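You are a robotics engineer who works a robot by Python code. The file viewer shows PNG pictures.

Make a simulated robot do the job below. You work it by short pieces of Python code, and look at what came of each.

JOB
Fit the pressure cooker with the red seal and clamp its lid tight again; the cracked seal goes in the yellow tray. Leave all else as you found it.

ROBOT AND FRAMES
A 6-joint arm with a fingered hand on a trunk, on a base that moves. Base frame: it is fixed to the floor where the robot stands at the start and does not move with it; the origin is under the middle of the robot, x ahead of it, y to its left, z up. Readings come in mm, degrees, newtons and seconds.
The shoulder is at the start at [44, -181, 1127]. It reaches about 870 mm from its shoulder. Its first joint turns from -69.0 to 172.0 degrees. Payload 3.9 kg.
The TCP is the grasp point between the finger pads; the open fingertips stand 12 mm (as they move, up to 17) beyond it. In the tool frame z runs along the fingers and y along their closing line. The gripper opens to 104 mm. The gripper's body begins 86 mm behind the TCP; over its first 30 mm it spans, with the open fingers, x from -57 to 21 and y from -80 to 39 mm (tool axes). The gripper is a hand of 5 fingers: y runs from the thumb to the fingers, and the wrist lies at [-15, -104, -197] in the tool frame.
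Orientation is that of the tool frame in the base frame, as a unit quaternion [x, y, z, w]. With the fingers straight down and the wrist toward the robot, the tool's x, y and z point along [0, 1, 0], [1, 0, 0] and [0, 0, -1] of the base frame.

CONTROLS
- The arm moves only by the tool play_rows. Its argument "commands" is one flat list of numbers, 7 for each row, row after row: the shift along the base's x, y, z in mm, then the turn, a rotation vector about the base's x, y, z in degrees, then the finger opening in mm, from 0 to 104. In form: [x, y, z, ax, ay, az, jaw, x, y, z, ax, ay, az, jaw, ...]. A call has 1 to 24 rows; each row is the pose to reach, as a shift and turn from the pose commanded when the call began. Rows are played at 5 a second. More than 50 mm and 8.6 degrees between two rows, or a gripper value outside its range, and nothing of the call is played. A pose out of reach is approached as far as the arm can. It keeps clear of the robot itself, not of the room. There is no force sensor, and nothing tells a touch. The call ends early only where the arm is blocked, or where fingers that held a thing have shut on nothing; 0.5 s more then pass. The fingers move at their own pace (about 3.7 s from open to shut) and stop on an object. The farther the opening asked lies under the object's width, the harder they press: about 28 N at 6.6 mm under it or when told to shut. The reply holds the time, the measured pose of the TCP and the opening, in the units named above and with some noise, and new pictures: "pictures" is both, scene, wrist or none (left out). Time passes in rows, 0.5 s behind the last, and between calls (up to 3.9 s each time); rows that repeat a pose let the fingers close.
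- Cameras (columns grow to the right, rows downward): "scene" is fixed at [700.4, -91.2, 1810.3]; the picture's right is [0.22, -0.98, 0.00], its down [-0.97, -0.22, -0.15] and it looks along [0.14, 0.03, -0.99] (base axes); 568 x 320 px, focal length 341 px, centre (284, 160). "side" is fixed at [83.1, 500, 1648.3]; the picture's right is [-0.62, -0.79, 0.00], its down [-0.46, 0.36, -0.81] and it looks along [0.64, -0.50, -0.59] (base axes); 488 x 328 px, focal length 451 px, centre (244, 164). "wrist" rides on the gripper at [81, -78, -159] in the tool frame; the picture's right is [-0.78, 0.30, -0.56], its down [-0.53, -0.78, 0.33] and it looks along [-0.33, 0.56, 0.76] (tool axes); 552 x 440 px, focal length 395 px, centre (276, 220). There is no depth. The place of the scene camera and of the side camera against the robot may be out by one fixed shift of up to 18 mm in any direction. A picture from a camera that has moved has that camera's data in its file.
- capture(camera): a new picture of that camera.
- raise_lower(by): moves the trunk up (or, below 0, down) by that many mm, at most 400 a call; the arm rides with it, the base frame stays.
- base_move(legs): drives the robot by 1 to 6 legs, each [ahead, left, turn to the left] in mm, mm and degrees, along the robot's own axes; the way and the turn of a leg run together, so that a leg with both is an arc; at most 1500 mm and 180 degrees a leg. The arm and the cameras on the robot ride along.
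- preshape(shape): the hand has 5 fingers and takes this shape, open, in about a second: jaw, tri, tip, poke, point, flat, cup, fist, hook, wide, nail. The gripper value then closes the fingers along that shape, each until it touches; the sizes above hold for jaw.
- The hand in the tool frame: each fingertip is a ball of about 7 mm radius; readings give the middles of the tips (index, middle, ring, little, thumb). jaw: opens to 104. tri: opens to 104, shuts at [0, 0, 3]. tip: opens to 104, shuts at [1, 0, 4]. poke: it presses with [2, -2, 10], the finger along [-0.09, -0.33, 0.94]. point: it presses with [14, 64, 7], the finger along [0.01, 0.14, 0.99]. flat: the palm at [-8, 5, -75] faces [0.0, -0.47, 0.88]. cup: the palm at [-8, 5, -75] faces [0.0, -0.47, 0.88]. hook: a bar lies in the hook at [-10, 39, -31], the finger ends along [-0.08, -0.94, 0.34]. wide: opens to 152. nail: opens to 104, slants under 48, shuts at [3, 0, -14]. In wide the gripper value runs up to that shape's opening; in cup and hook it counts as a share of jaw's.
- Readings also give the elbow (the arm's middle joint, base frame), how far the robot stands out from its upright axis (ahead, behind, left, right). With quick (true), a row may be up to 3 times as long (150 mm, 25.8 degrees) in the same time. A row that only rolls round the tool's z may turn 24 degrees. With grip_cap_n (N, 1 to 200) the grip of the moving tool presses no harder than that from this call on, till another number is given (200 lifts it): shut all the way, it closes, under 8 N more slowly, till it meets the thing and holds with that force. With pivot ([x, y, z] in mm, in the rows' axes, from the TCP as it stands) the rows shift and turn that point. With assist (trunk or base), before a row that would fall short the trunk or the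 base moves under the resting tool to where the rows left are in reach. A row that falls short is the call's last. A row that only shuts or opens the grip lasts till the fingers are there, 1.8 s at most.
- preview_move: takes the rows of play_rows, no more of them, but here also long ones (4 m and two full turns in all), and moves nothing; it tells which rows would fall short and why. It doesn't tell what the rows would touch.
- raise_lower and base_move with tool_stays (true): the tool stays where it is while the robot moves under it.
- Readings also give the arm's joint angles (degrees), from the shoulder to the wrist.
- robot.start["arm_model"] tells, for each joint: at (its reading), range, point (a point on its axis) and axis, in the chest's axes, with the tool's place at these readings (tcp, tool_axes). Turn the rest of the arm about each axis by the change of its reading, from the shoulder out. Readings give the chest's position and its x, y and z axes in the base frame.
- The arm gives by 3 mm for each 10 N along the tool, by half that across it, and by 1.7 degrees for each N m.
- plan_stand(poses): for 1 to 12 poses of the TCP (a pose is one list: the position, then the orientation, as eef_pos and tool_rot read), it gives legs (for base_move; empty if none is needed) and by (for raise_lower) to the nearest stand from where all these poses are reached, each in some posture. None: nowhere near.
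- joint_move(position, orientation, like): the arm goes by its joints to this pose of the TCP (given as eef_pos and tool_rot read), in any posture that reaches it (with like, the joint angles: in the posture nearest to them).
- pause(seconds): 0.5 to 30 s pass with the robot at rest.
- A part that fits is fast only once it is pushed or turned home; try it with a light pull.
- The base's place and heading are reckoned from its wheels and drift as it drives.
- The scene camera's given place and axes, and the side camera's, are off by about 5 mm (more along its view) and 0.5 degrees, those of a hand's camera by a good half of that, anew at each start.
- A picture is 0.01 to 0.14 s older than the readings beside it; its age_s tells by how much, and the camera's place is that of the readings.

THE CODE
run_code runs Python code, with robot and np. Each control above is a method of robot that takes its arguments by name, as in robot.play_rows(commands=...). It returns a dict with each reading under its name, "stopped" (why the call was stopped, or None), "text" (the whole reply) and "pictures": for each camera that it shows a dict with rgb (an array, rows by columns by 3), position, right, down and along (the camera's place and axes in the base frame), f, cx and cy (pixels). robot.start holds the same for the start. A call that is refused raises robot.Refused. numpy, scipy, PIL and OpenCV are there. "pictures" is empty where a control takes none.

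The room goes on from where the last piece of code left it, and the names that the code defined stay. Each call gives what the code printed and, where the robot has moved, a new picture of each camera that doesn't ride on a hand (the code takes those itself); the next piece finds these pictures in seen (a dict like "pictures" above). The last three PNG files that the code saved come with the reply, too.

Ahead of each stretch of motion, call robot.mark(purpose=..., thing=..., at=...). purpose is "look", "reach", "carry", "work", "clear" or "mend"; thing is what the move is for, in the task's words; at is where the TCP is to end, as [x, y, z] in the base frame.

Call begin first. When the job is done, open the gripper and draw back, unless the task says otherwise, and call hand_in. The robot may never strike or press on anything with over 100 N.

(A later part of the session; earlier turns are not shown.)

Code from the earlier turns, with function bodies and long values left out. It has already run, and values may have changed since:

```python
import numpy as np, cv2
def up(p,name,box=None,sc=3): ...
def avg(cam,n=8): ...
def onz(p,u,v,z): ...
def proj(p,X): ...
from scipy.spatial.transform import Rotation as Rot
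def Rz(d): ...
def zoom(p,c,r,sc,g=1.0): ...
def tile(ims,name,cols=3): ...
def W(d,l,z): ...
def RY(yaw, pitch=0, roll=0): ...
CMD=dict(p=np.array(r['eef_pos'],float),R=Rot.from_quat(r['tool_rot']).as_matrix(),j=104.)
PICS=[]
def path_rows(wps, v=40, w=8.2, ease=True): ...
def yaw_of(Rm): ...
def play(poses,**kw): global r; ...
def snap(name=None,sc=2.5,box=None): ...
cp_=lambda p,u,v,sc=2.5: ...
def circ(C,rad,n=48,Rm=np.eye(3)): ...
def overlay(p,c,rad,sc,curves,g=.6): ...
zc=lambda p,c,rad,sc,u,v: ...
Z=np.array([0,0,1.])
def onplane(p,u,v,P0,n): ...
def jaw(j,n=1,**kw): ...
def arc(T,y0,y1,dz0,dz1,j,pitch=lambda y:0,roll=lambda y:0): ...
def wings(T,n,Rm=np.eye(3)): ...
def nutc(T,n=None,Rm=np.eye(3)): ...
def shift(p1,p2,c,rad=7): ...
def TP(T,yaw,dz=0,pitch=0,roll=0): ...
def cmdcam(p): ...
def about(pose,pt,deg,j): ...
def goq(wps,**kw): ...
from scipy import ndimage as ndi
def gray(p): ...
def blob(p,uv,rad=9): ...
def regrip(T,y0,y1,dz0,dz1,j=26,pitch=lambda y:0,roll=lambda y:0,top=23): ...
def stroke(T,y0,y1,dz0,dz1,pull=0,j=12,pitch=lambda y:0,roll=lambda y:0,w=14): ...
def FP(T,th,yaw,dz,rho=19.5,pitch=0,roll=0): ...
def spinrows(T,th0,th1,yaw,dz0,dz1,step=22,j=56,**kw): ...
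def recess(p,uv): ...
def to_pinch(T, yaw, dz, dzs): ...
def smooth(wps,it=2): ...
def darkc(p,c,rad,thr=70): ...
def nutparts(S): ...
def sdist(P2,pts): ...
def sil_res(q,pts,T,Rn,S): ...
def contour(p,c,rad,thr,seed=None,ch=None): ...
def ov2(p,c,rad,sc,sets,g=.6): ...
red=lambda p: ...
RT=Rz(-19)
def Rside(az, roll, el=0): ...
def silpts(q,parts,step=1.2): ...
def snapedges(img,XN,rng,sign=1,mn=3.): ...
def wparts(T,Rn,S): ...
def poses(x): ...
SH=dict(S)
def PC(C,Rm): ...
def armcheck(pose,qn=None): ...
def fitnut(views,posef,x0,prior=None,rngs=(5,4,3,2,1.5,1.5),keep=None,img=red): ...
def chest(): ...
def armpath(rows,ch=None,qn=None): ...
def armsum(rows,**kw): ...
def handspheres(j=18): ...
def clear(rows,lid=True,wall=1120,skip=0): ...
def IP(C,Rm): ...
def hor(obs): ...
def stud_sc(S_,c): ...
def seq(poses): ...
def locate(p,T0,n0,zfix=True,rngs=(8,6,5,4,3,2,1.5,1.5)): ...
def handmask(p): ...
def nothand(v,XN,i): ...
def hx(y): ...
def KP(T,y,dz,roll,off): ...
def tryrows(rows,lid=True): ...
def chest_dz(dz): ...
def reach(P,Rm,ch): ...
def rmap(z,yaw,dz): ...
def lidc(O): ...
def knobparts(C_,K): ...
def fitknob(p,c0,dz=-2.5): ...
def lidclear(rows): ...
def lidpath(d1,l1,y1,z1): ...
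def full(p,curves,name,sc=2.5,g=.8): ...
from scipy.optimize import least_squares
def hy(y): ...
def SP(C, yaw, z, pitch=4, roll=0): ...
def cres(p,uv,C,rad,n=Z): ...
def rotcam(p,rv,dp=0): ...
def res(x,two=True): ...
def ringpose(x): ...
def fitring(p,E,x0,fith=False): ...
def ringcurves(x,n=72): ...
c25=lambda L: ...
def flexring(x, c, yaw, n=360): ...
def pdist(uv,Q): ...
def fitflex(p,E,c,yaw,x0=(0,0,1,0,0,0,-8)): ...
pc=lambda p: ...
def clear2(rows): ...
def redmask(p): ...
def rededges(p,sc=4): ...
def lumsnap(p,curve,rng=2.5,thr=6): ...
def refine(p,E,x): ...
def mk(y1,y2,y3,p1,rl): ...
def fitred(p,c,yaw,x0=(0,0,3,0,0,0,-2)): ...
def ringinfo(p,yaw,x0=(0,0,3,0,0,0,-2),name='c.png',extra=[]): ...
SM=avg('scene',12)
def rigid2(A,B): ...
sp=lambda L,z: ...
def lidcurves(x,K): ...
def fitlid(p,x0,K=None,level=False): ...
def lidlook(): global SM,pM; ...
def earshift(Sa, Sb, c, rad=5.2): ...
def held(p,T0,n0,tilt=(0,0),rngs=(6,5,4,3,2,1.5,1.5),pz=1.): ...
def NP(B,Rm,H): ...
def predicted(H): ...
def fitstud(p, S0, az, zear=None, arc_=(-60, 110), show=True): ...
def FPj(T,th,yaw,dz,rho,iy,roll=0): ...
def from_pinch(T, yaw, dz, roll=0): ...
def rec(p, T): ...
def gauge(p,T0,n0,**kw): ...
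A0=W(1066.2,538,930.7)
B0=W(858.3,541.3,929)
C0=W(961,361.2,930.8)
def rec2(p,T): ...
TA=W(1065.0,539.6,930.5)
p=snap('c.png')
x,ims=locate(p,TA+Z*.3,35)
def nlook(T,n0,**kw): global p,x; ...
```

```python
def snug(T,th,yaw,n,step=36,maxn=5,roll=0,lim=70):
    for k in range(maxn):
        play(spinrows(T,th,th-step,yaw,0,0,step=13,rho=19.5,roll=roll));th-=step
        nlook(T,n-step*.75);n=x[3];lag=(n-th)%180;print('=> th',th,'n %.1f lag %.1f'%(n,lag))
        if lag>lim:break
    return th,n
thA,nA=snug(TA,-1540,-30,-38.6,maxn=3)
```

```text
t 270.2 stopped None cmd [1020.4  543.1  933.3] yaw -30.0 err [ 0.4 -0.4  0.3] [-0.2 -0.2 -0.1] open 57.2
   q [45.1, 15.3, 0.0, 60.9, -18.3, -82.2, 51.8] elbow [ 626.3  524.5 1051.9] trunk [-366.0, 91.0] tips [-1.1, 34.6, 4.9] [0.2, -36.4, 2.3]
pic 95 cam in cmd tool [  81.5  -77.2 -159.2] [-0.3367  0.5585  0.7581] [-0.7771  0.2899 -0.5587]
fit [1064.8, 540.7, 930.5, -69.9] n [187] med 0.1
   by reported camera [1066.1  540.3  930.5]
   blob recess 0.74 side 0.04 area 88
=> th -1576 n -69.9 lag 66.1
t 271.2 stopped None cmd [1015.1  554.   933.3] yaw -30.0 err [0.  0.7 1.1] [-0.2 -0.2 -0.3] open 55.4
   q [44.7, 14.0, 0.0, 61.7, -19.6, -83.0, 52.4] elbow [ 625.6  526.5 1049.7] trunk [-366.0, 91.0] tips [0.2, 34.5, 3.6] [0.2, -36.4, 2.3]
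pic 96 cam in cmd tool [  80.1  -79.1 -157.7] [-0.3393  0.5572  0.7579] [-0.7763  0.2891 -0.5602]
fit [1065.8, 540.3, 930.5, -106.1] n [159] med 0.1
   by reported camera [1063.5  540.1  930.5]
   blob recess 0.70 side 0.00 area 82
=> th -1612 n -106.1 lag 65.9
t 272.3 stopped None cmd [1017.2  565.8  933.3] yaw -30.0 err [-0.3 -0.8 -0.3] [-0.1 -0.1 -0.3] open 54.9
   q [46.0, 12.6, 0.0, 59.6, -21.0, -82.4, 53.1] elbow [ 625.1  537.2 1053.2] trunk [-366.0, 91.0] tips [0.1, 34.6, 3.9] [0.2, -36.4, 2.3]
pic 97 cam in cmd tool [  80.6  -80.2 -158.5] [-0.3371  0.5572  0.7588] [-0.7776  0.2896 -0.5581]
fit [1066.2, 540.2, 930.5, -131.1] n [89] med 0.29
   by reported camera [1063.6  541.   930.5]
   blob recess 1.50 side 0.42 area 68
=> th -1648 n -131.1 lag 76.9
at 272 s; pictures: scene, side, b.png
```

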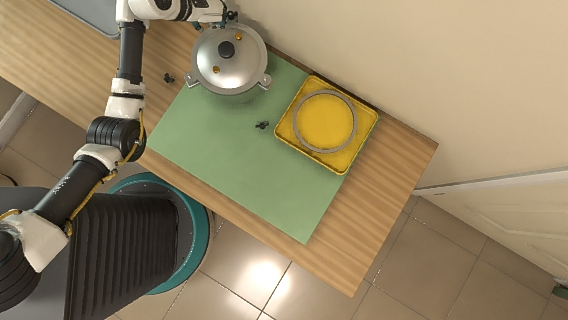

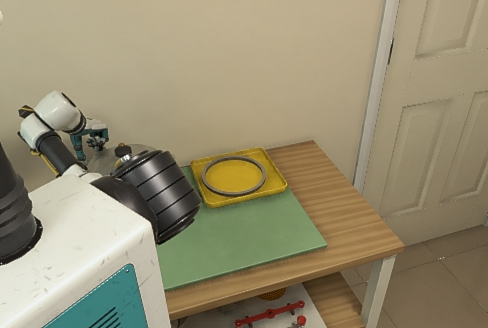

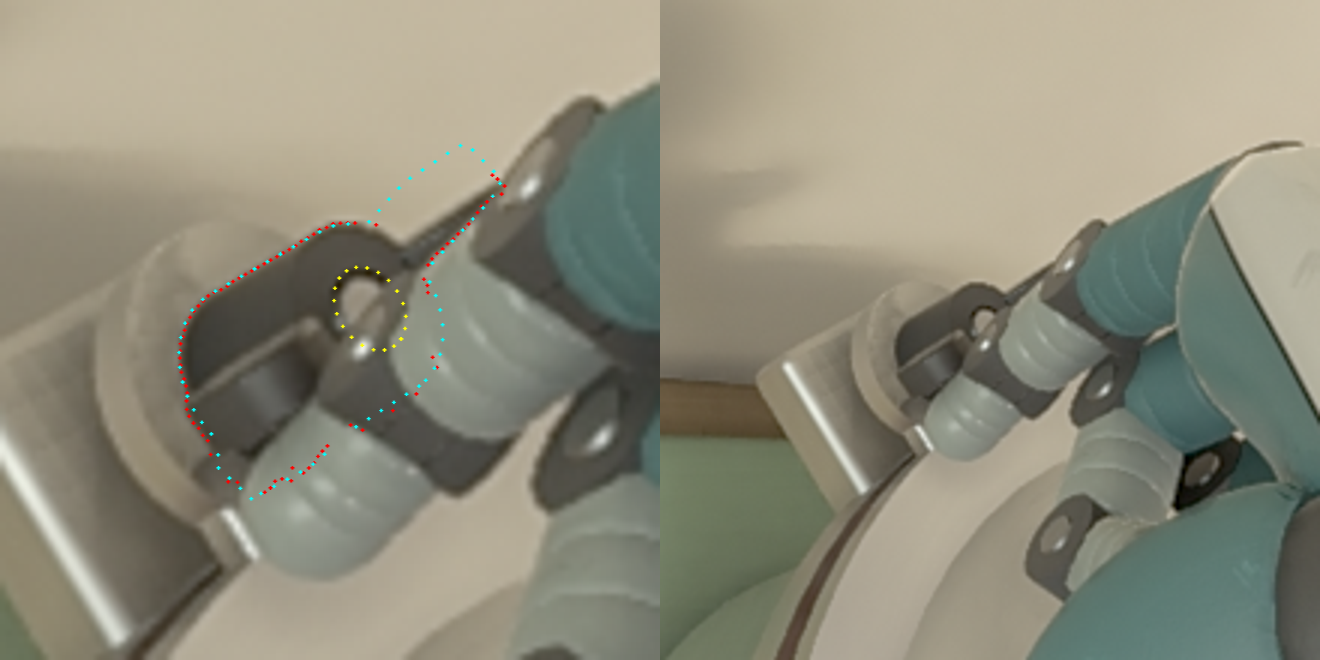

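```python
ims=[]
for i,T_ in((2,W(857.8,536.5,929)),(8,W(859.3,540.7,929)),(46,W(1065.3,539.4,936)),(40,W(1065.1,537,930.7)),(93,TA),(94,TA),(95,TA),(96,TA)):
    q=PICS[i];ims.append(zoom(q,tuple(np.round(proj(cmdcam(q),T_)).astype(int)),20,11,.5))
tile(ims,'b.png',4)
Sx=avg('scene',12);Dx=avg('side',12);tile([zoom(q,(228,52),54,6,.8) for q in(Sx,SM)]+[zoom(Dx,(128,165),54,6,.8)],'a.png',3)
x,ims=locate(PICS[97],TA,-155);ims[0].save('c.png')
for i,T_,n_ in((2,W(857.8,536.5,929),-1),(1,W(859.5,537.2,929),-1),(8,W(859.3,540.7,929),28)):
    x,_=locate(PICS[i],T_,n_);rec2(PICS[i],W(*x[:3]))
```

```text
fit [1066.3, 539.9, 930.5, -145.3] n [104] med 0.1
   by reported camera [1063.8  540.7  930.5]
fit [857.8, 536.5, 929.0, -1.4] n [145] med 0.3
   by reported camera [856.8 536.6 929. ]
   blob recess 1.05 side -0.46 area 112
fit [859.5, 537.2, 929.0, -0.9] n [137] med 0.29
   by reported camera [857.5 537.8 929. ]
   blob recess 1.21 side 0.07 area 74
fit [859.2, 540.9, 929.0, 27.6] n [111] med 0.36
   by reported camera [856.9 542.2 929. ]
   blob recess 0.84 side -0.34 area 120
at 272 s; pictures: b.png, a.png, c.png
```

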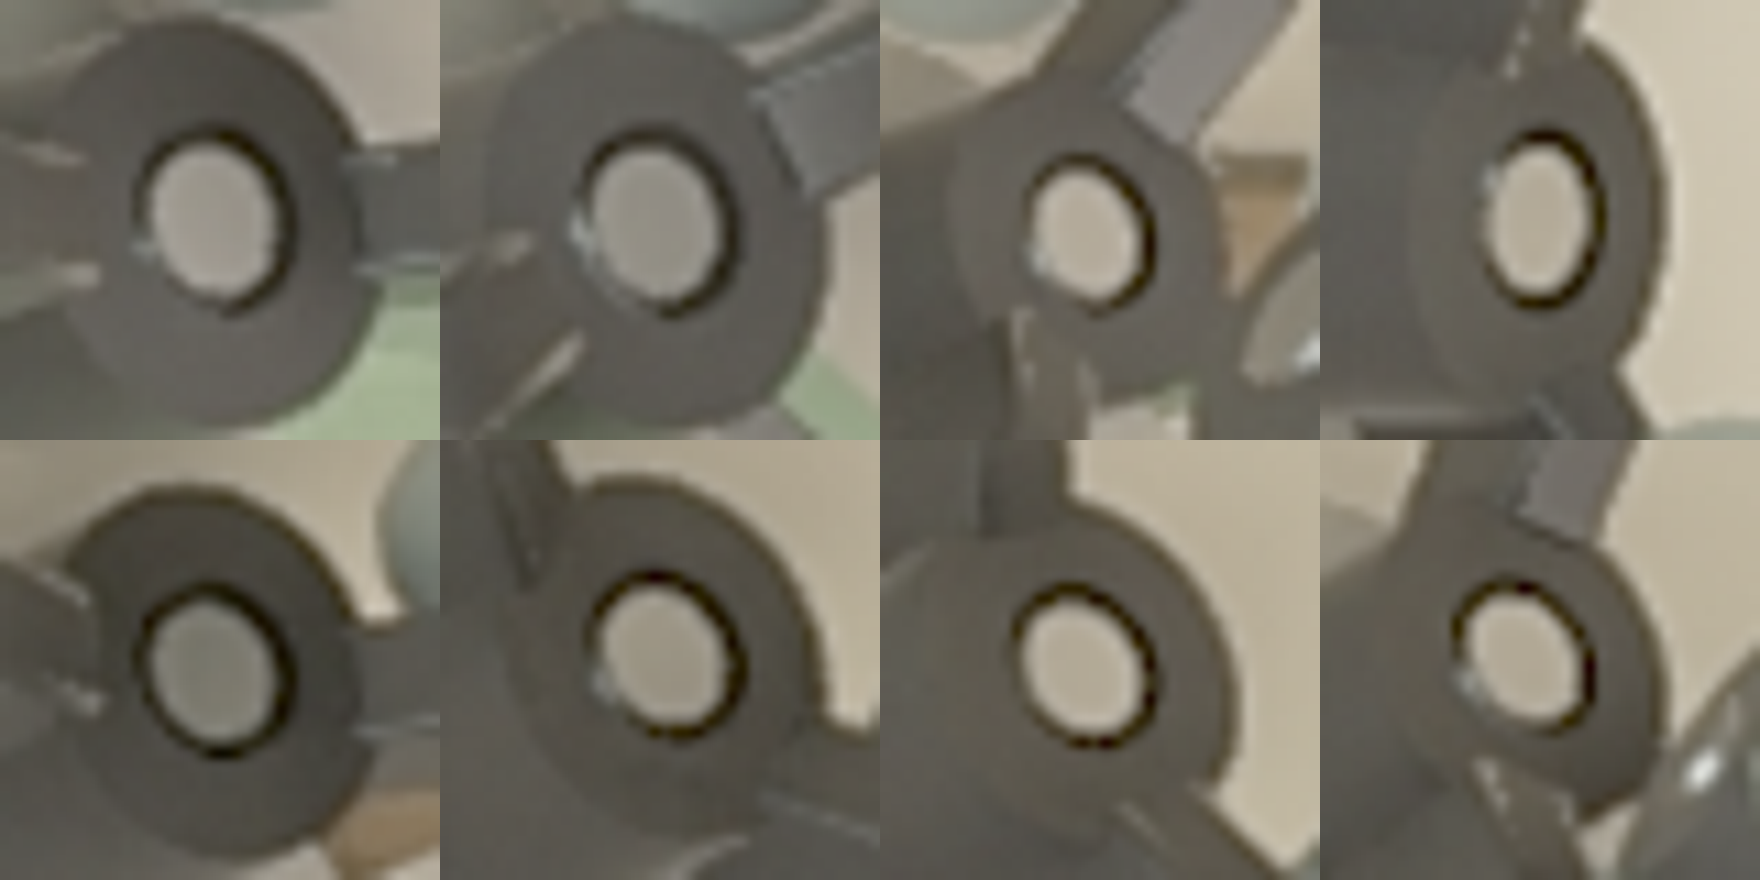

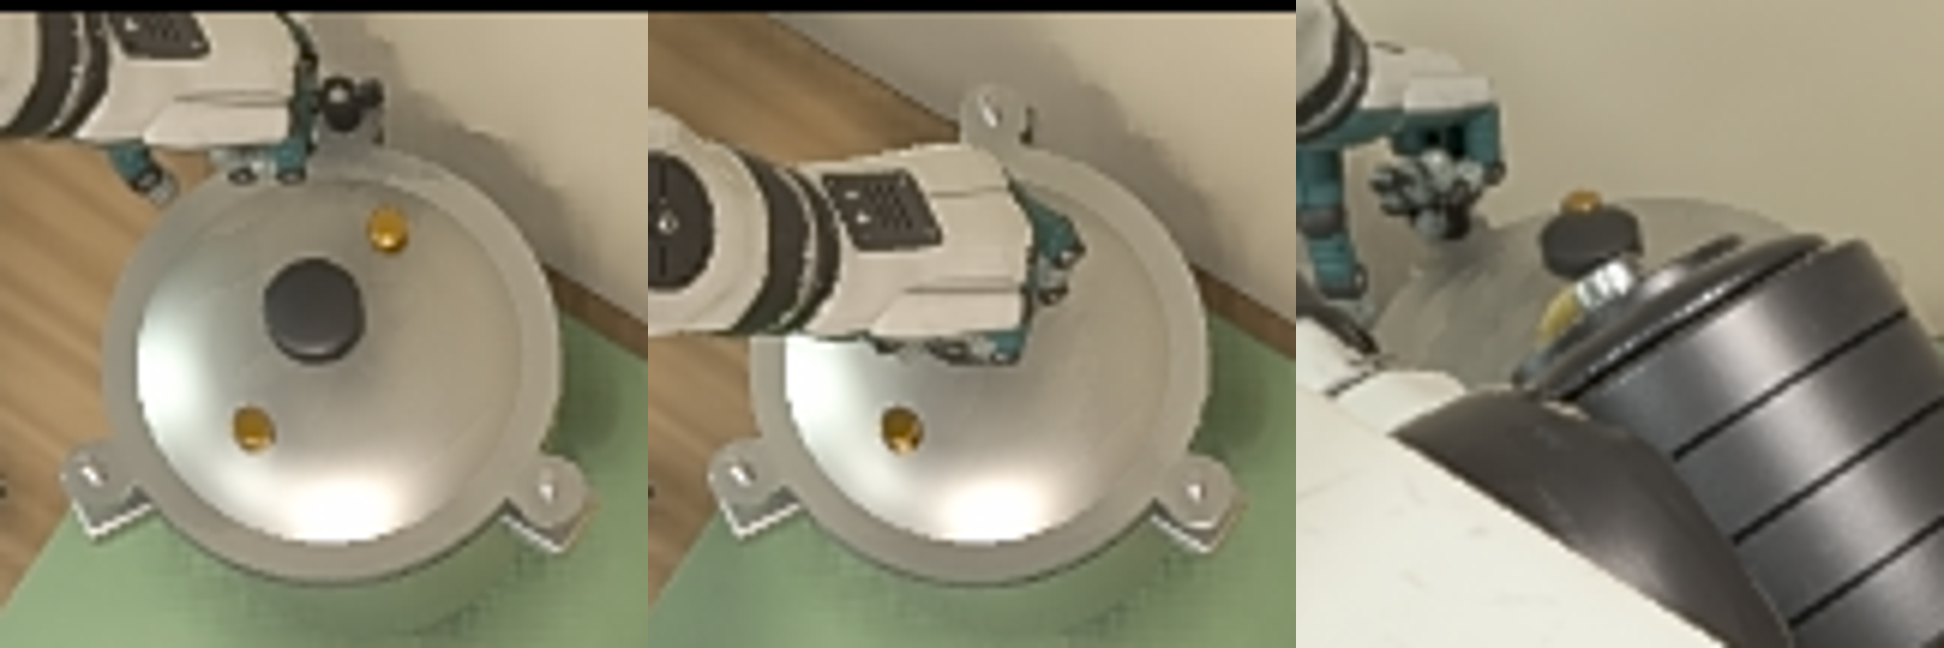

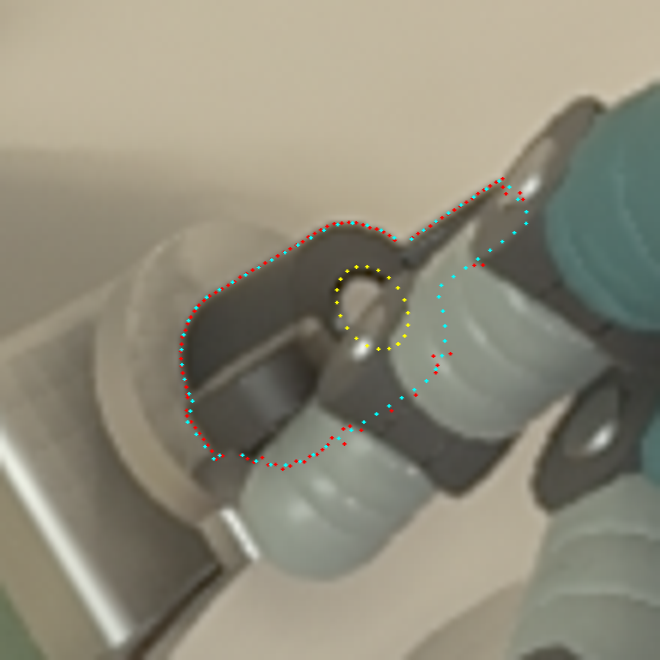

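```python
x,_=locate(PICS[46],W(1066.2,536.5,931),70);rec2(PICS[46],W(*x[:3]))
x,_=locate(PICS[54],W(961,361.2,931),58);rec2(PICS[54],W(*x[:3]))
def locbest(p,T,ns):
    import io,contextlib
    out=[]
    for n in ns:
        with contextlib.redirect_stdout(io.StringIO()):x,ims=locate(p,T,n)
        v=cmdcam(p);XN=silpts(v,wparts(W(*x[:3]),RT@Rz(x[3]),SH));XN=XN[nothand(v,XN,0)];g=red(v)
        sm=lambda d:ndi.map_coordinates(g,[XN[:,1]+d*XN[:,3],XN[:,0]+d*XN[:,2]],order=1);out.append((np.clip(sm(1)-sm(-1),-20,40).sum(),x,ims))
    sc,x,ims=max(out,key=lambda t:t[0]);print('nut',x.round(1),[(round(o[0]),round(o[1][3])) for o in out]);return x,ims
def nlook(T,n0,sp=(-16,-8,0,8,16)):
    global p,x
    p=snap();x,ims=locbest(p,T,[n0+d for d in sp]);rec2(p,W(*x[:3]));tile([ims[0],zoom(p,tuple(np.round(proj(cmdcam(p),T)).astype(int)),110,3,.6)],'b.png',2)
thA,nA=snug(TA,-1648,-30,-145.3,maxn=1)
```

```text
fit [1066.2, 535.9, 931.0, 53.5] n [144] med 0.12
   by reported camera [1064.3  538.9  931. ]
   blob recess 1.17 side -0.09 area 78
fit [961.2, 362.4, 931.0, 56.3] n [168] med 0.26
   by reported camera [960.  361.1 931. ]
   blob recess 0.90 side 0.19 area 94
t 273.9 stopped None cmd [1025.9  574.2  933.3] yaw -30.0 err [-1.6  0.8 -0.1] [-0.2 -0.2 -0.1] open 54.9
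   q [48.5, 11.9, 0.0, 55.2, -21.9, -80.3, 53.7] elbow [ 630.7  549.4 1063.9] trunk [-366.0, 91.0] tips [0.1, 34.6, 3.9] [0.2, -36.4, 2.3]
pic 98 cam in cmd tool [  80.4  -79.1 -158.6] [-0.3355  0.559   0.7584] [-0.7779  0.2897 -0.5576]
nut [1065.8  540.2  930.5 -192.9] [(2549, -193), (2542, -193), (1176, -177), (1214, -158), (1329, -159)]
   blob recess -3.49 side -4.23 area 346
=> th -1684 n -192.9 lag 51.1
at 274 s; pictures: scene, side, b.png
```

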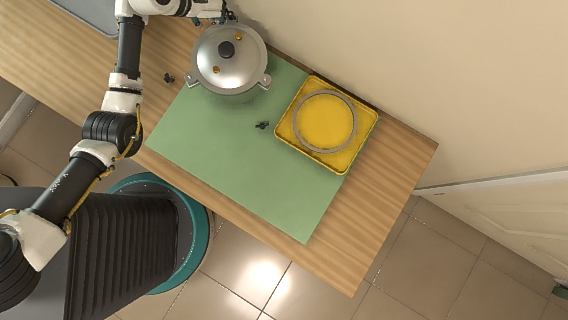

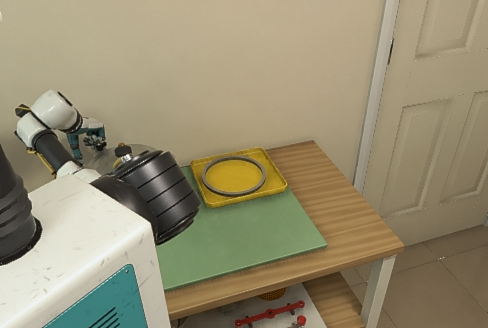

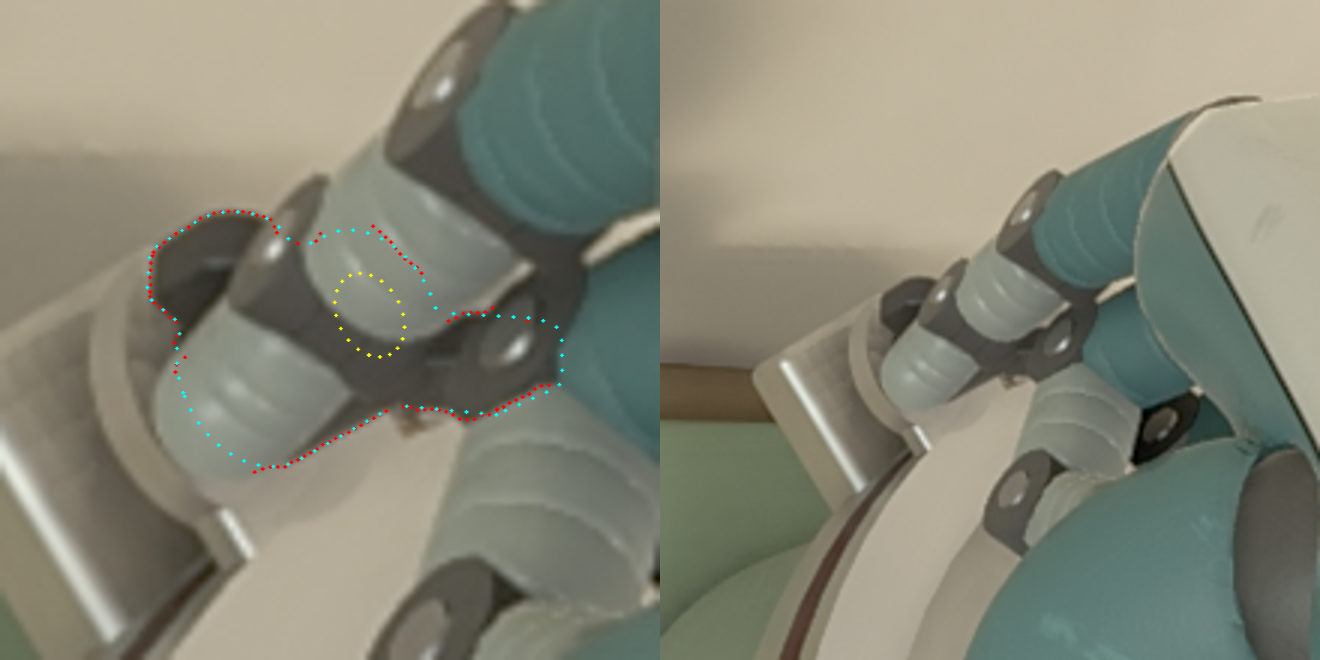

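```python
def subshift(A,B,c,rad,circ_=True):
    a=gray(A);b=gray(B);yy,xx=np.mgrid[-rad:rad+1,-rad:rad+1];m=np.hypot(xx,yy)<=rad;yy=yy[m]+c[1];xx=xx[m]+c[0];I=a[yy,xx]
    def f(d):
        J=ndi.map_coordinates(b,[yy+d[1],xx+d[0]],order=3);A_=np.c_[J,np.ones(len(J))];return A_@np.linalg.lstsq(A_,I,rcond=None)[0]-I
    return least_squares(f,[.01,.01]).x.round(2)
Sy=avg('scene',16)
for nm,c,rad in(('earB',(189,77),6),('earC',(265,80),6),('valve',(216,69),6),('lugB',(189,86),3),('lugC',(267,88),3),('flange',(230,93),6),('nutC',(262,125),8)):
    print(nm,subshift(SM,Sx,c,rad),subshift(SM,Sy,c,rad))
print('knob',subshift(Sx,Sy,(226,49),11))
up(PICS[98],'c.png',(60,180,340,440),4.5)
```

```text
earB [0.02 0.01] [0.02 0.01]
earC [-0.14 -0.25] [-0.13 -0.24]
valve [-0.07 -0.29] [-0.11 -0.27]
lugB [-0.01  0.02] [-0.01  0.01]
lugC [-0.06 -0.06] [-0.07 -0.05]
flange [-0.01 -0.09] [-0.02 -0.09]
nutC [-0.01 -0.02] [ 0.   -0.02]
knob [0.   0.01]
at 274 s; pictures: c.png
```

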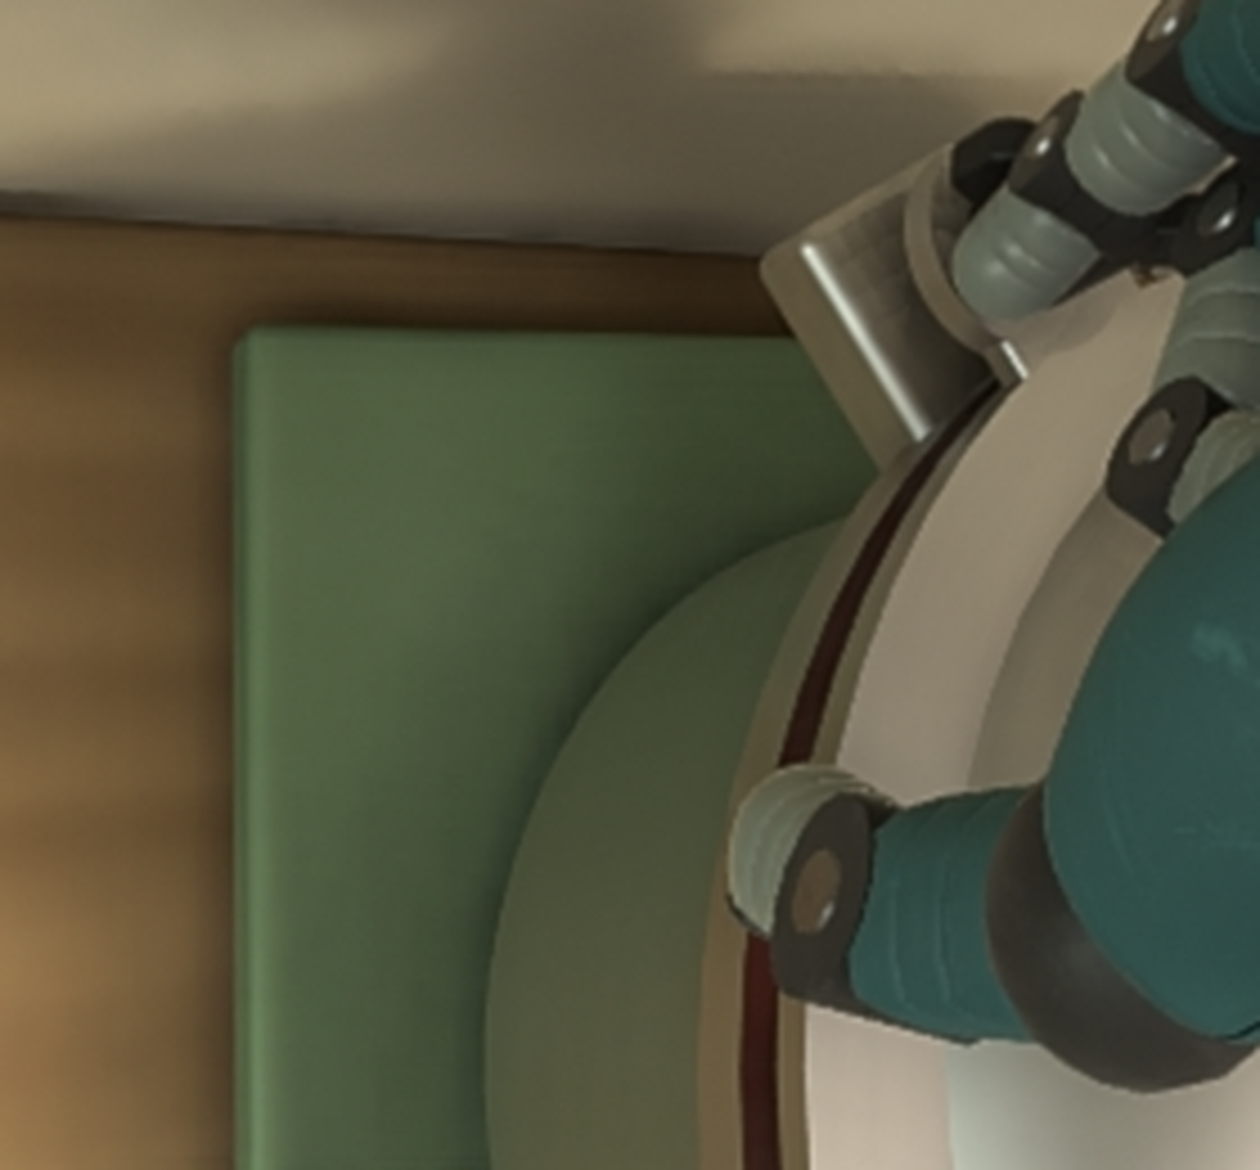

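```python
thA,nA=snug(TA,thA,-30,nA,step=42,maxn=4,lim=71)
```

```text
t 275.4 stopped None cmd [1039.8  575.4  933.3] yaw -30.0 err [ 0.5 -1.4 -0.1] [-0.2 -0.2 -0.3] open 54.1
   q [51.9, 12.2, 0.0, 48.6, -22.3, -77.2, 54.3] elbow [ 639.5  550.3 1080.3] trunk [-366.0, 91.0] tips [-1.2, 32.2, 4.2] [0.2, -36.4, 2.3]
pic 99 cam in cmd tool [  79.9  -79.4 -157. ] [-0.3384  0.558   0.7577] [-0.7766  0.2891 -0.5598]
nut [1065.7  540.9  930.5 -235.2] [(2565, -235), (2568, -235), (2527, -221), (2522, -221), (2525, -221)]
   blob recess 0.68 side -0.00 area 82
=> th -1726 n -235.2 lag 50.8
t 276.7 stopped None cmd [1051.   567.   933.3] yaw -30.0 err [ 0.9  2.3 -0.2] [-0.1 -0.3  0.1] open 55.6
   q [54.5, 13.1, 0.0, 43.7, -21.8, -74.4, 54.1] elbow [ 652.6  550.3 1093.5] trunk [-366.0, 91.0] tips [1.1, 34.7, 4.1] [-0.5, -34.2, 3.4]
pic 100 cam in cmd tool [  82.5  -79.9 -159. ] [-0.3329  0.5586  0.7597] [-0.7782  0.2922 -0.5559]
nut [1064.4  538.   930.5 -264.7] [(3399, -265), (3399, -265), (3400, -265), (3399, -265), (3400, -265)]
   blob recess 0.83 side 0.21 area 93
=> th -1768 n -264.7 lag 63.3
t 278.1 stopped None cmd [1053.6  553.3  933.3] yaw -30.0 err [ 2.1  0.7 -0.1] [-0.1 -0.3  0.2] open 59.4
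   q [54.1, 14.5, 0.0, 44.3, -20.4, -74.0, 53.0] elbow [ 653.9  543.  1092.4] trunk [-366.0, 91.0] tips [0.4, 36.8, 3.8] [0.5, -36.5, 2.5]
pic 101 cam in cmd tool [  82.5  -77.5 -159.2] [-0.3305  0.5598  0.7599] [-0.7764  0.2966 -0.556 ]
nut [1060.7  543.8  930.5 -306. ] [(2011, -306), (2040, -306), (1871, -309), (593, -295), (586, -296)]
   blob recess -0.47 side -1.12 area 175
=> th -1810 n -306.0 lag 64.0
t 279.5 stopped None cmd [1046.4  541.3  933.3] yaw -30.0 err [2.  1.6 0.5] [-0.1 -0.5  0.5] open 59.4
   q [50.8, 15.7, 0.0, 50.3, -18.6, -76.2, 51.8] elbow [ 642.5  532.2 1081.4] trunk [-366.0, 91.0] tips [0.1, 38.5, 4.0] [0.5, -36.5, 2.5]
pic 102 cam in cmd tool [  82.6  -79.  -159.2] [-0.3263  0.5629  0.7594] [-0.7777  0.2968 -0.5542]
nut [1065.9  533.1  930.5 -337.5] [(1551, -338), (1550, -337), (1492, -337), (1417, -338), (862, -319)]
   blob recess -0.78 side 0.91 area 180
=> th -1852 n -337.5 lag 74.5
at 279 s; pictures: scene, side, b.png
```

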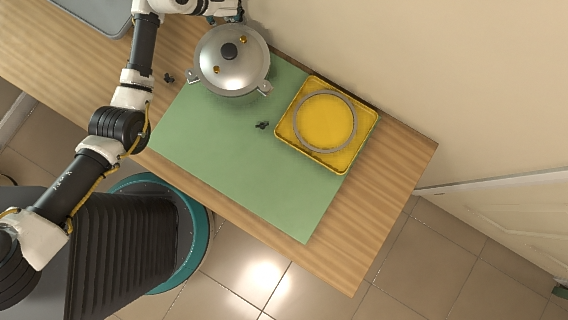

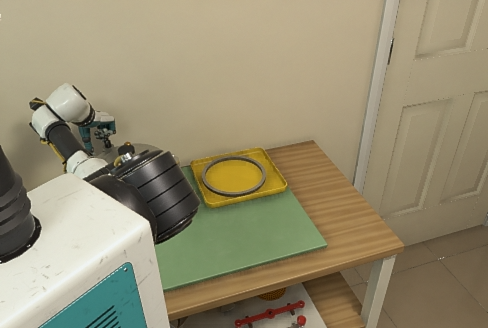

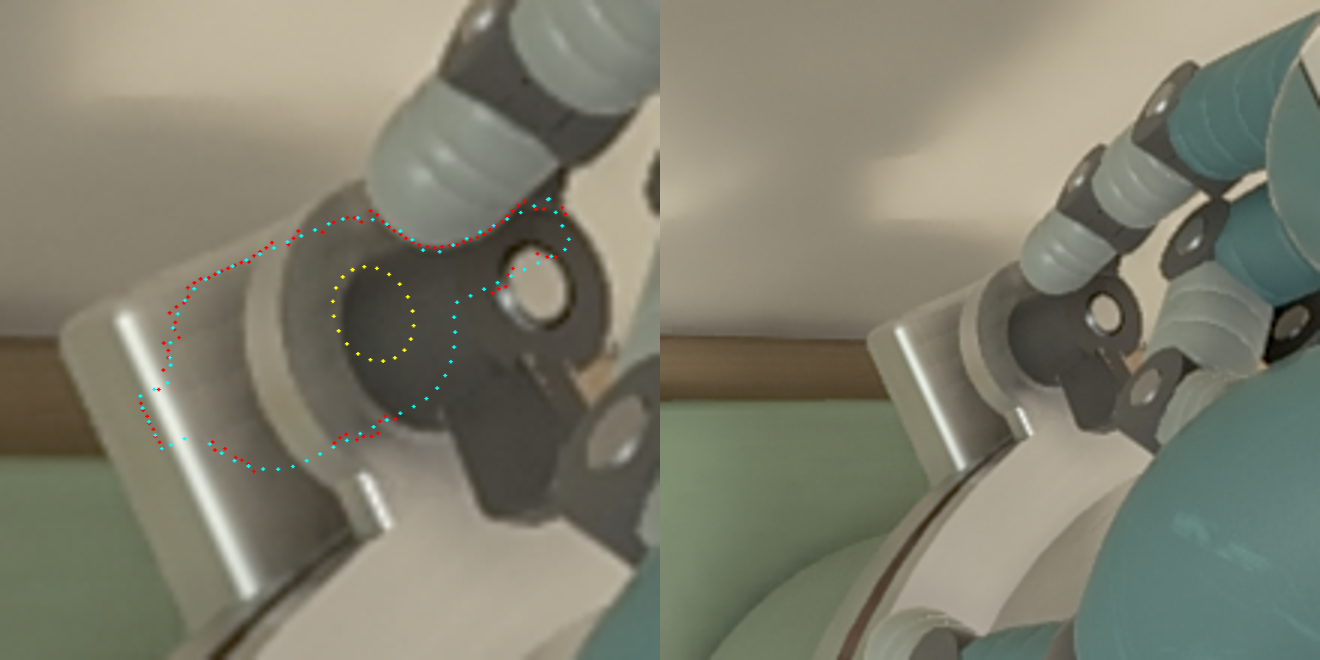

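```python
def findstud(p,T,rad=45):
    # bright disc in a dark ring
    v=cmdcam(p);g=np.log(gray(p)+8);c=proj(v,T);best=[]
    o1=np.r_[proj(v,circ(T,2,8)),proj(v,circ(T,.8,4))]-c;o2=proj(v,circ(T,5.8,20))-c
    yy,xx=np.mgrid[-rad:rad+1,-rad:rad+1];P=np.c_[xx.ravel(),yy.ravel()]+c
    s=lambda o:ndi.map_coordinates(g,[P[:,None,1]+o[:,1],P[:,None,0]+o[:,0]],order=1)
    sc=np.percentile(s(o1),25,axis=1)-np.percentile(s(o2),80,axis=1);i=sc.argmax();return onz(v,*P[i],T[2]),sc[i]
ims=[]
for i in(99,100,101,102):
    T_,sc=findstud(PICS[i],TA-Z*.8);x,im=locbest(PICS[i],T_+Z*.8,range(-300,-225,12));rec2(PICS[i],W(*x[:3]));ims+=im
tile(ims,'b.png',2)
Sz=avg('scene',12);tile([zoom(q,(228,52),54,6,.8) for q in(Sz,Sy)],'a.png',2)
```

```text
nut [1065.8  541.1  930.5 -221.2] [(1066, -304), (1586, -296), (1947, -250), (1888, -258), (1898, -258), (1899, -258), (2528, -221)]
   blob recess 0.51 side 0.22 area 82
nut [1064.4  538.   930.5 -264.7] [(1819, -303), (3399, -265), (3399, -265), (3400, -265), (3399, -265), (1836, -225), (1836, -225)]
   blob recess 0.83 side 0.22 area 93
nut [1068.9  525.6  930.5 -273.5] [(2133, -290), (3950, -274), (3950, -274), (3949, -274), (3949, -274), (1741, -231), (1691, -232)]
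   blob recess 0.88 side 0.27 area 96
nut [1069.   514.2  930.5 -278. ] [(1996, -305), (3805, -278), (3804, -278), (3806, -278), (2874, -258), (2844, -258), (2436, -226)]
   blob recess 0.69 side -0.09 area 90
at 279 s; pictures: b.png, a.png
```

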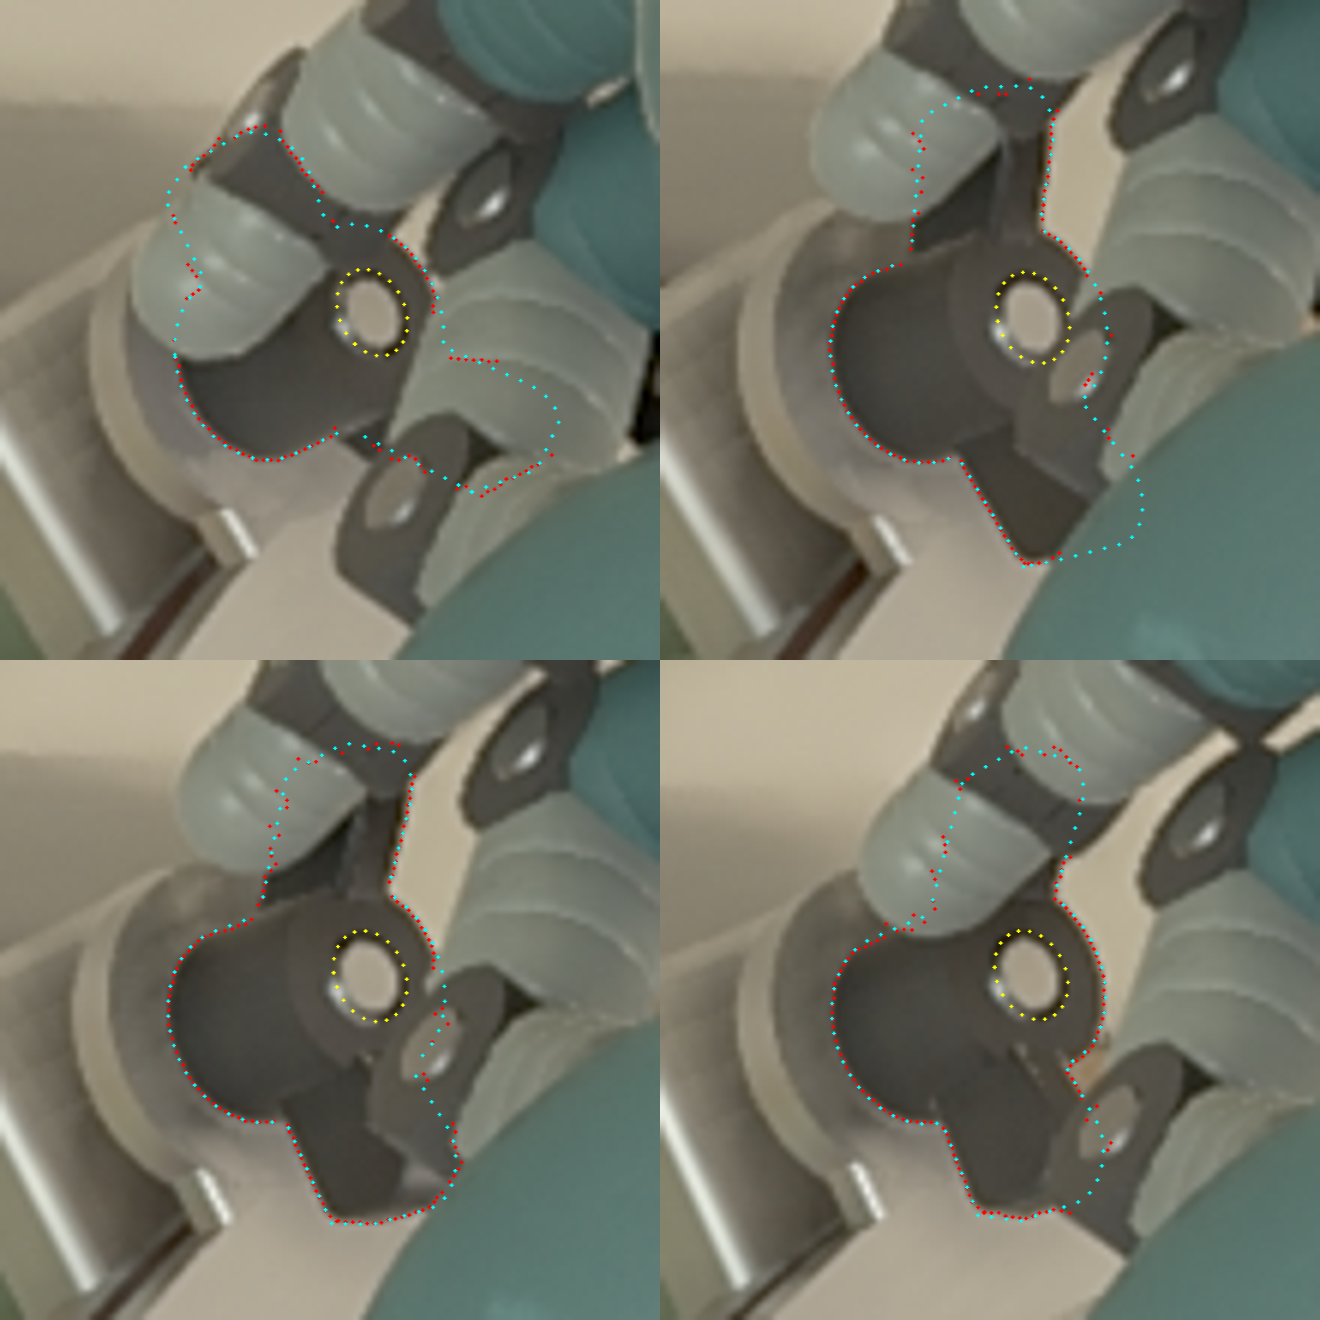

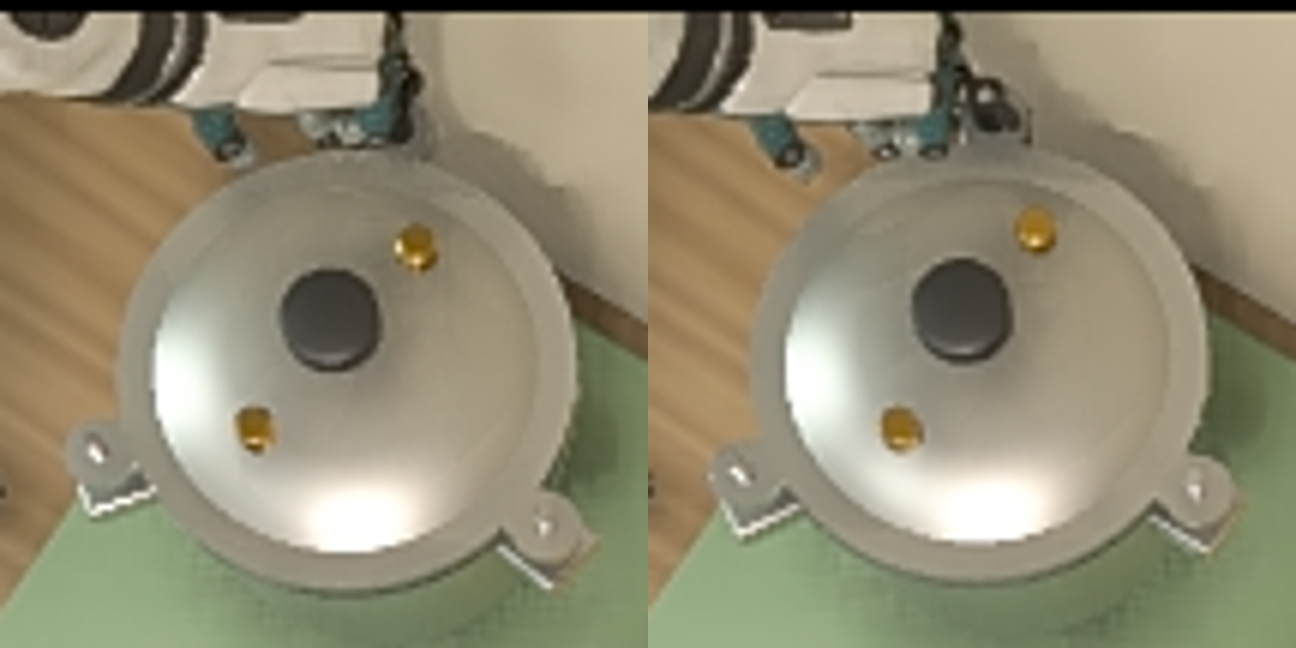

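```python
for i in(5,6,7,8,40,41,42,43,44,45,46,52,53):
    q=PICS[i];T_=B0 if i<30 else A0 if i<50 else C0
    T2_,sc=findstud(q,T_-Z*.8,14)
    import io,contextlib
    with contextlib.redirect_stdout(io.StringIO()):x,_=locbest(q,T2_+Z*.8,range(-5,60,10))
    ft=q['r']['fingertips'];print(i,'yaw',round(yaw_of(q['cmd']['R'])),'nut',x.round(1),'index',ft[0],'thumb',ft[4],'t',q['r']['time'])
def LR(yaw,lean,az=180):
    # hand leaning by 'lean' degrees toward table azimuth az
    return Rot.from_rotvec(np.cross(Z,hy(az))*np.radians(lean)).as_matrix()@RY(yaw)
def KL_(T,yaw,dz,lean,off,az=180):return PC(T+hy(yaw+90)*off+Z*(dz-6),LR(yaw,lean,az))
TA=W(1069.5,514.5,930.5)
for lean in(8,14):
    for yw in(45,30,15,0,-15,-30,-45):
        ps=[(*KL_(TA,yw,5.5,lean,max(0,min(4.5,(25-yw)/6))),25)];print(lean,yw,clear(ps),armsum(ps)[:60])
```

```text
5 yaw 52 nut [ 8.592e+02  5.415e+02  9.290e+02 -3.000e-01] index [-0.3, 18.5, 3.9] thumb [0.2, -19.9, 3.3] t 19.2
6 yaw 80 nut [861.3 540.9 929.    4.6] index [0.2, 21.2, 3.9] thumb [6.6, -20.9, 3.0] t 20.9
7 yaw 80 nut [858.3 541.9 931.7  45.6] index [0.2, 21.2, 3.9] thumb [6.6, -20.9, 3.0] t 20.9
8 yaw -8 nut [858.  542.7 932.8  45.5] index [0.2, 21.2, 3.9] thumb [-0.2, -21.3, 2.2] t 23.8
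40 yaw 46 nut [ 1.0651e+03  5.3700e+02  9.3070e+02 -8.0000e-01] index [0.1, 19.2, 3.4] thumb [-1.3, -21.5, 2.8] t 100.0
41 yaw 77 nut [1067.9  536.1  930.7    2.9] index [0.1, 19.2, 3.4] thumb [7.5, -20.1, 2.1] t 102.3
42 yaw 77 nut [1067.9  536.1  930.7    2.9] index [0.1, 19.2, 3.4] thumb [7.5, -20.1, 2.1] t 102.3
43 yaw 84 nut [1065.4  536.1  930.7   12.6] index [0.7, 17.2, 4.5] thumb [7.9, -20.2, 2.9] t 103.7
44 yaw 84 nut [1065.4  536.1  930.7   12.5] index [0.7, 17.2, 4.5] thumb [7.9, -20.2, 2.9] t 103.7
45 yaw 100 nut [1068.8  537.7  930.7   54.2] index [-0.6, 19.2, 4.5] thumb [0.0, -20.4, 2.5] t 106.1
46 yaw -30 nut [1066.3  535.6  930.7   53.5] index [0.1, 34.5, 4.4] thumb [-0.2, -36.0, 2.7] t 108.9
52 yaw 47 nut [957.2 361.  930.8  -1.9] index [-0.4, 18.8, 4.3] thumb [0.0, -20.3, 3.2] t 138.5
53 yaw 100 nut [962.6 362.1 930.8  57. ] index [-0.4, 18.8, 4.3] thumb [-1.2, -19.9, 3.2] t 142.0
8 45 {'pot': (10, 5), 'wall': (5, 17), 'floor': (148, 5), 'dome': (13, 6), 'lugs': (13, 0)} maxerr 0.0 q [51, 32, 0, 49, 42, -65, -39] elbow [ 665.  442
8 30 {'pot': (9, 5), 'wall': (12, 17), 'floor': (147, 5), 'dome': (12, 6), 'lugs': (14, 0)} maxerr 0.0 q [45, 31, 0, 58, 31, -61, -18] elbow [ 649.  441
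8 15 {'pot': (9, 5), 'wall': (16, 2), 'floor': (147, 5), 'dome': (11, 6), 'lugs': (12, 5)} maxerr 0.0 q [42, 28, 0, 61, 17, -60, 3] elbow [ 638.  452. 
8 0 {'pot': (9, 5), 'wall': (13, 2), 'floor': (147, 5), 'dome': (12, 6), 'lugs': (10, 5)} maxerr 0.0 q [42, 24, 0, 60, 3, -61, 21] elbow [ 635.  471. 
8 -15 {'pot': (9, 5), 'wall': (11, 2), 'floor': (147, 5), 'dome': (14, 6), 'lugs': (9, 5)} maxerr 0.0 q [45, 21, 0, 56, -9, -63, 39] elbow [ 637.  492.
8 -30 {'pot': (9, 5), 'wall': (12, 2), 'floor': (147, 5), 'dome': (19, 6), 'lugs': (9, 5)} maxerr 0.0 q [49, 18, 0, 49, -20, -67, 55] elbow [ 644.  514
8 -45 {'pot': (11, 5), 'wall': (15, 2), 'floor': (148, 5), 'dome': (26, 6), 'lugs': (10, 5)} maxerr 0.0 q [55, 16, 0, 37, -28, -70, 72] elbow [ 657.  536
14 45 {'pot': (8, 5), 'wall': (15, 17), 'floor': (146, 5), 'dome': (11, 6), 'lugs': (15, 0)} maxerr 0.0 q [43, 33, 0, 59, 43, -60, -37] elbow [ 647.  425
14 30 {'pot': (8, 5), 'wall': (22, 17), 'floor': (146, 5), 'dome': (9, 6), 'lugs': (14, 5)} maxerr 0.0 q [39, 31, 0, 65, 30, -56, -15] elbow [ 632.  427
14 15 {'pot': (7, 5), 'wall': (20, 2), 'floor': (145, 5), 'dome': (8, 6), 'lugs': (11, 5)} maxerr 0.0 q [37, 28, 0, 67, 15, -55, 6] elbow [ 622.  440. 
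14 0 {'pot': (7, 5), 'wall': (17, 2), 'floor': (145, 5), 'dome': (8, 6), 'lugs': (8, 5)} maxerr 0.0 q [37, 24, 0, 65, 0, -56, 25] elbow [ 619.  460. 
14 -15 {'pot': (7, 5), 'wall': (15, 2), 'floor': (145, 5), 'dome': (11, 6), 'lugs': (7, 5)} maxerr 0.0 q [40, 21, 0, 61, -12, -59, 43] elbow [ 621.  482
14 -30 {'pot': (8, 5), 'wall': (16, 2), 'floor': (146, 5), 'dome': (17, 6), 'lugs': (8, 5)} maxerr 0.0 q [44, 18, 0, 55, -23, -63, 60] elbow [ 629.  505
14 -45 {'pot': (10, 5), 'wall': (19, 2), 'floor': (146, 5), 'dome': (24, 6), 'lugs': (8, 5)} maxerr 0.0 q [49, 16, 0, 45, -30, -68, 75] elbow [ 641.  526
at 279 s; pictures: none, as the robot has not moved
```

```python
TA=W(1070,515,930.5)
p0=CMD['p']
rows=[(p0+W(1,4,3),RY(-30),56),(p0+W(2,4,16),LR(-27,1),25)]
c0=dict(CMD);CMD.update(p=rows[-1][0],R=rows[-1][1],j=25)
rows+=path_rows([(*KL_(TA,36,24,13,0),25)],v=12,w=14)
CMD.update(c0);tryrows(rows)
play(rows,quick=True)
def nlook(T,n0,sp=(-16,-8,0,8,16),rad=25):
    global p,x
    p=snap();T_,sc=findstud(p,T-Z*.8,rad);x,ims=locbest(p,T_+Z*.8,[n0+d for d in sp]);rec2(p,W(*x[:3]));tile([ims[0],zoom(p,tuple(np.round(proj(cmdcam(p),T)).astype(int)),110,3,.6)],'b.png',2)
nlook(TA,82)
```

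```text
8 {'pot': (15, 5), 'wall': (17, 17), 'floor': (152, 0), 'dome': (20, 5), 'lugs': (14, 0)} maxerr 0.0 q [42, 33, 0, 64, 36, -60, -23] elbow [ 643.  426. 1072.] fore [ 931.  498. 1137.] wrist [ 952.  441. 1127.] minq5 60 dq [ 4.  4.  0.  6. 13.  4. 16.] q2max 33.0 every row is in reach
fingertips at the last pose, as now be
t 281.8 stopped None cmd [1069.7  514.9  951.6] yaw 36.7 err [-1.4 -1.1 -0.2] [ 0.1 -0.4 -0. ] open 27.3
   q [41.0, 32.8, 0.0, 65.9, 34.8, -60.7, -21.7] elbow [ 641.8  424.1 1068. ] trunk [-366.0, 91.0] tips [0.8, 19.0, 3.7] [-0.4, -20.8, 2.7]
pic 103 cam in cmd tool [  81.8  -79.8 -158.9] [-0.338   0.5606  0.756 ] [-0.7755  0.2894 -0.5613]
nut [1071.2  516.5  930.5   83.3] [(3580, 70), (5328, 81), (5658, 83), (5680, 83), (5658, 83)]
   blob recess 0.60 side -0.29 area 95
at 282 s; pictures: scene, side, b.png
```

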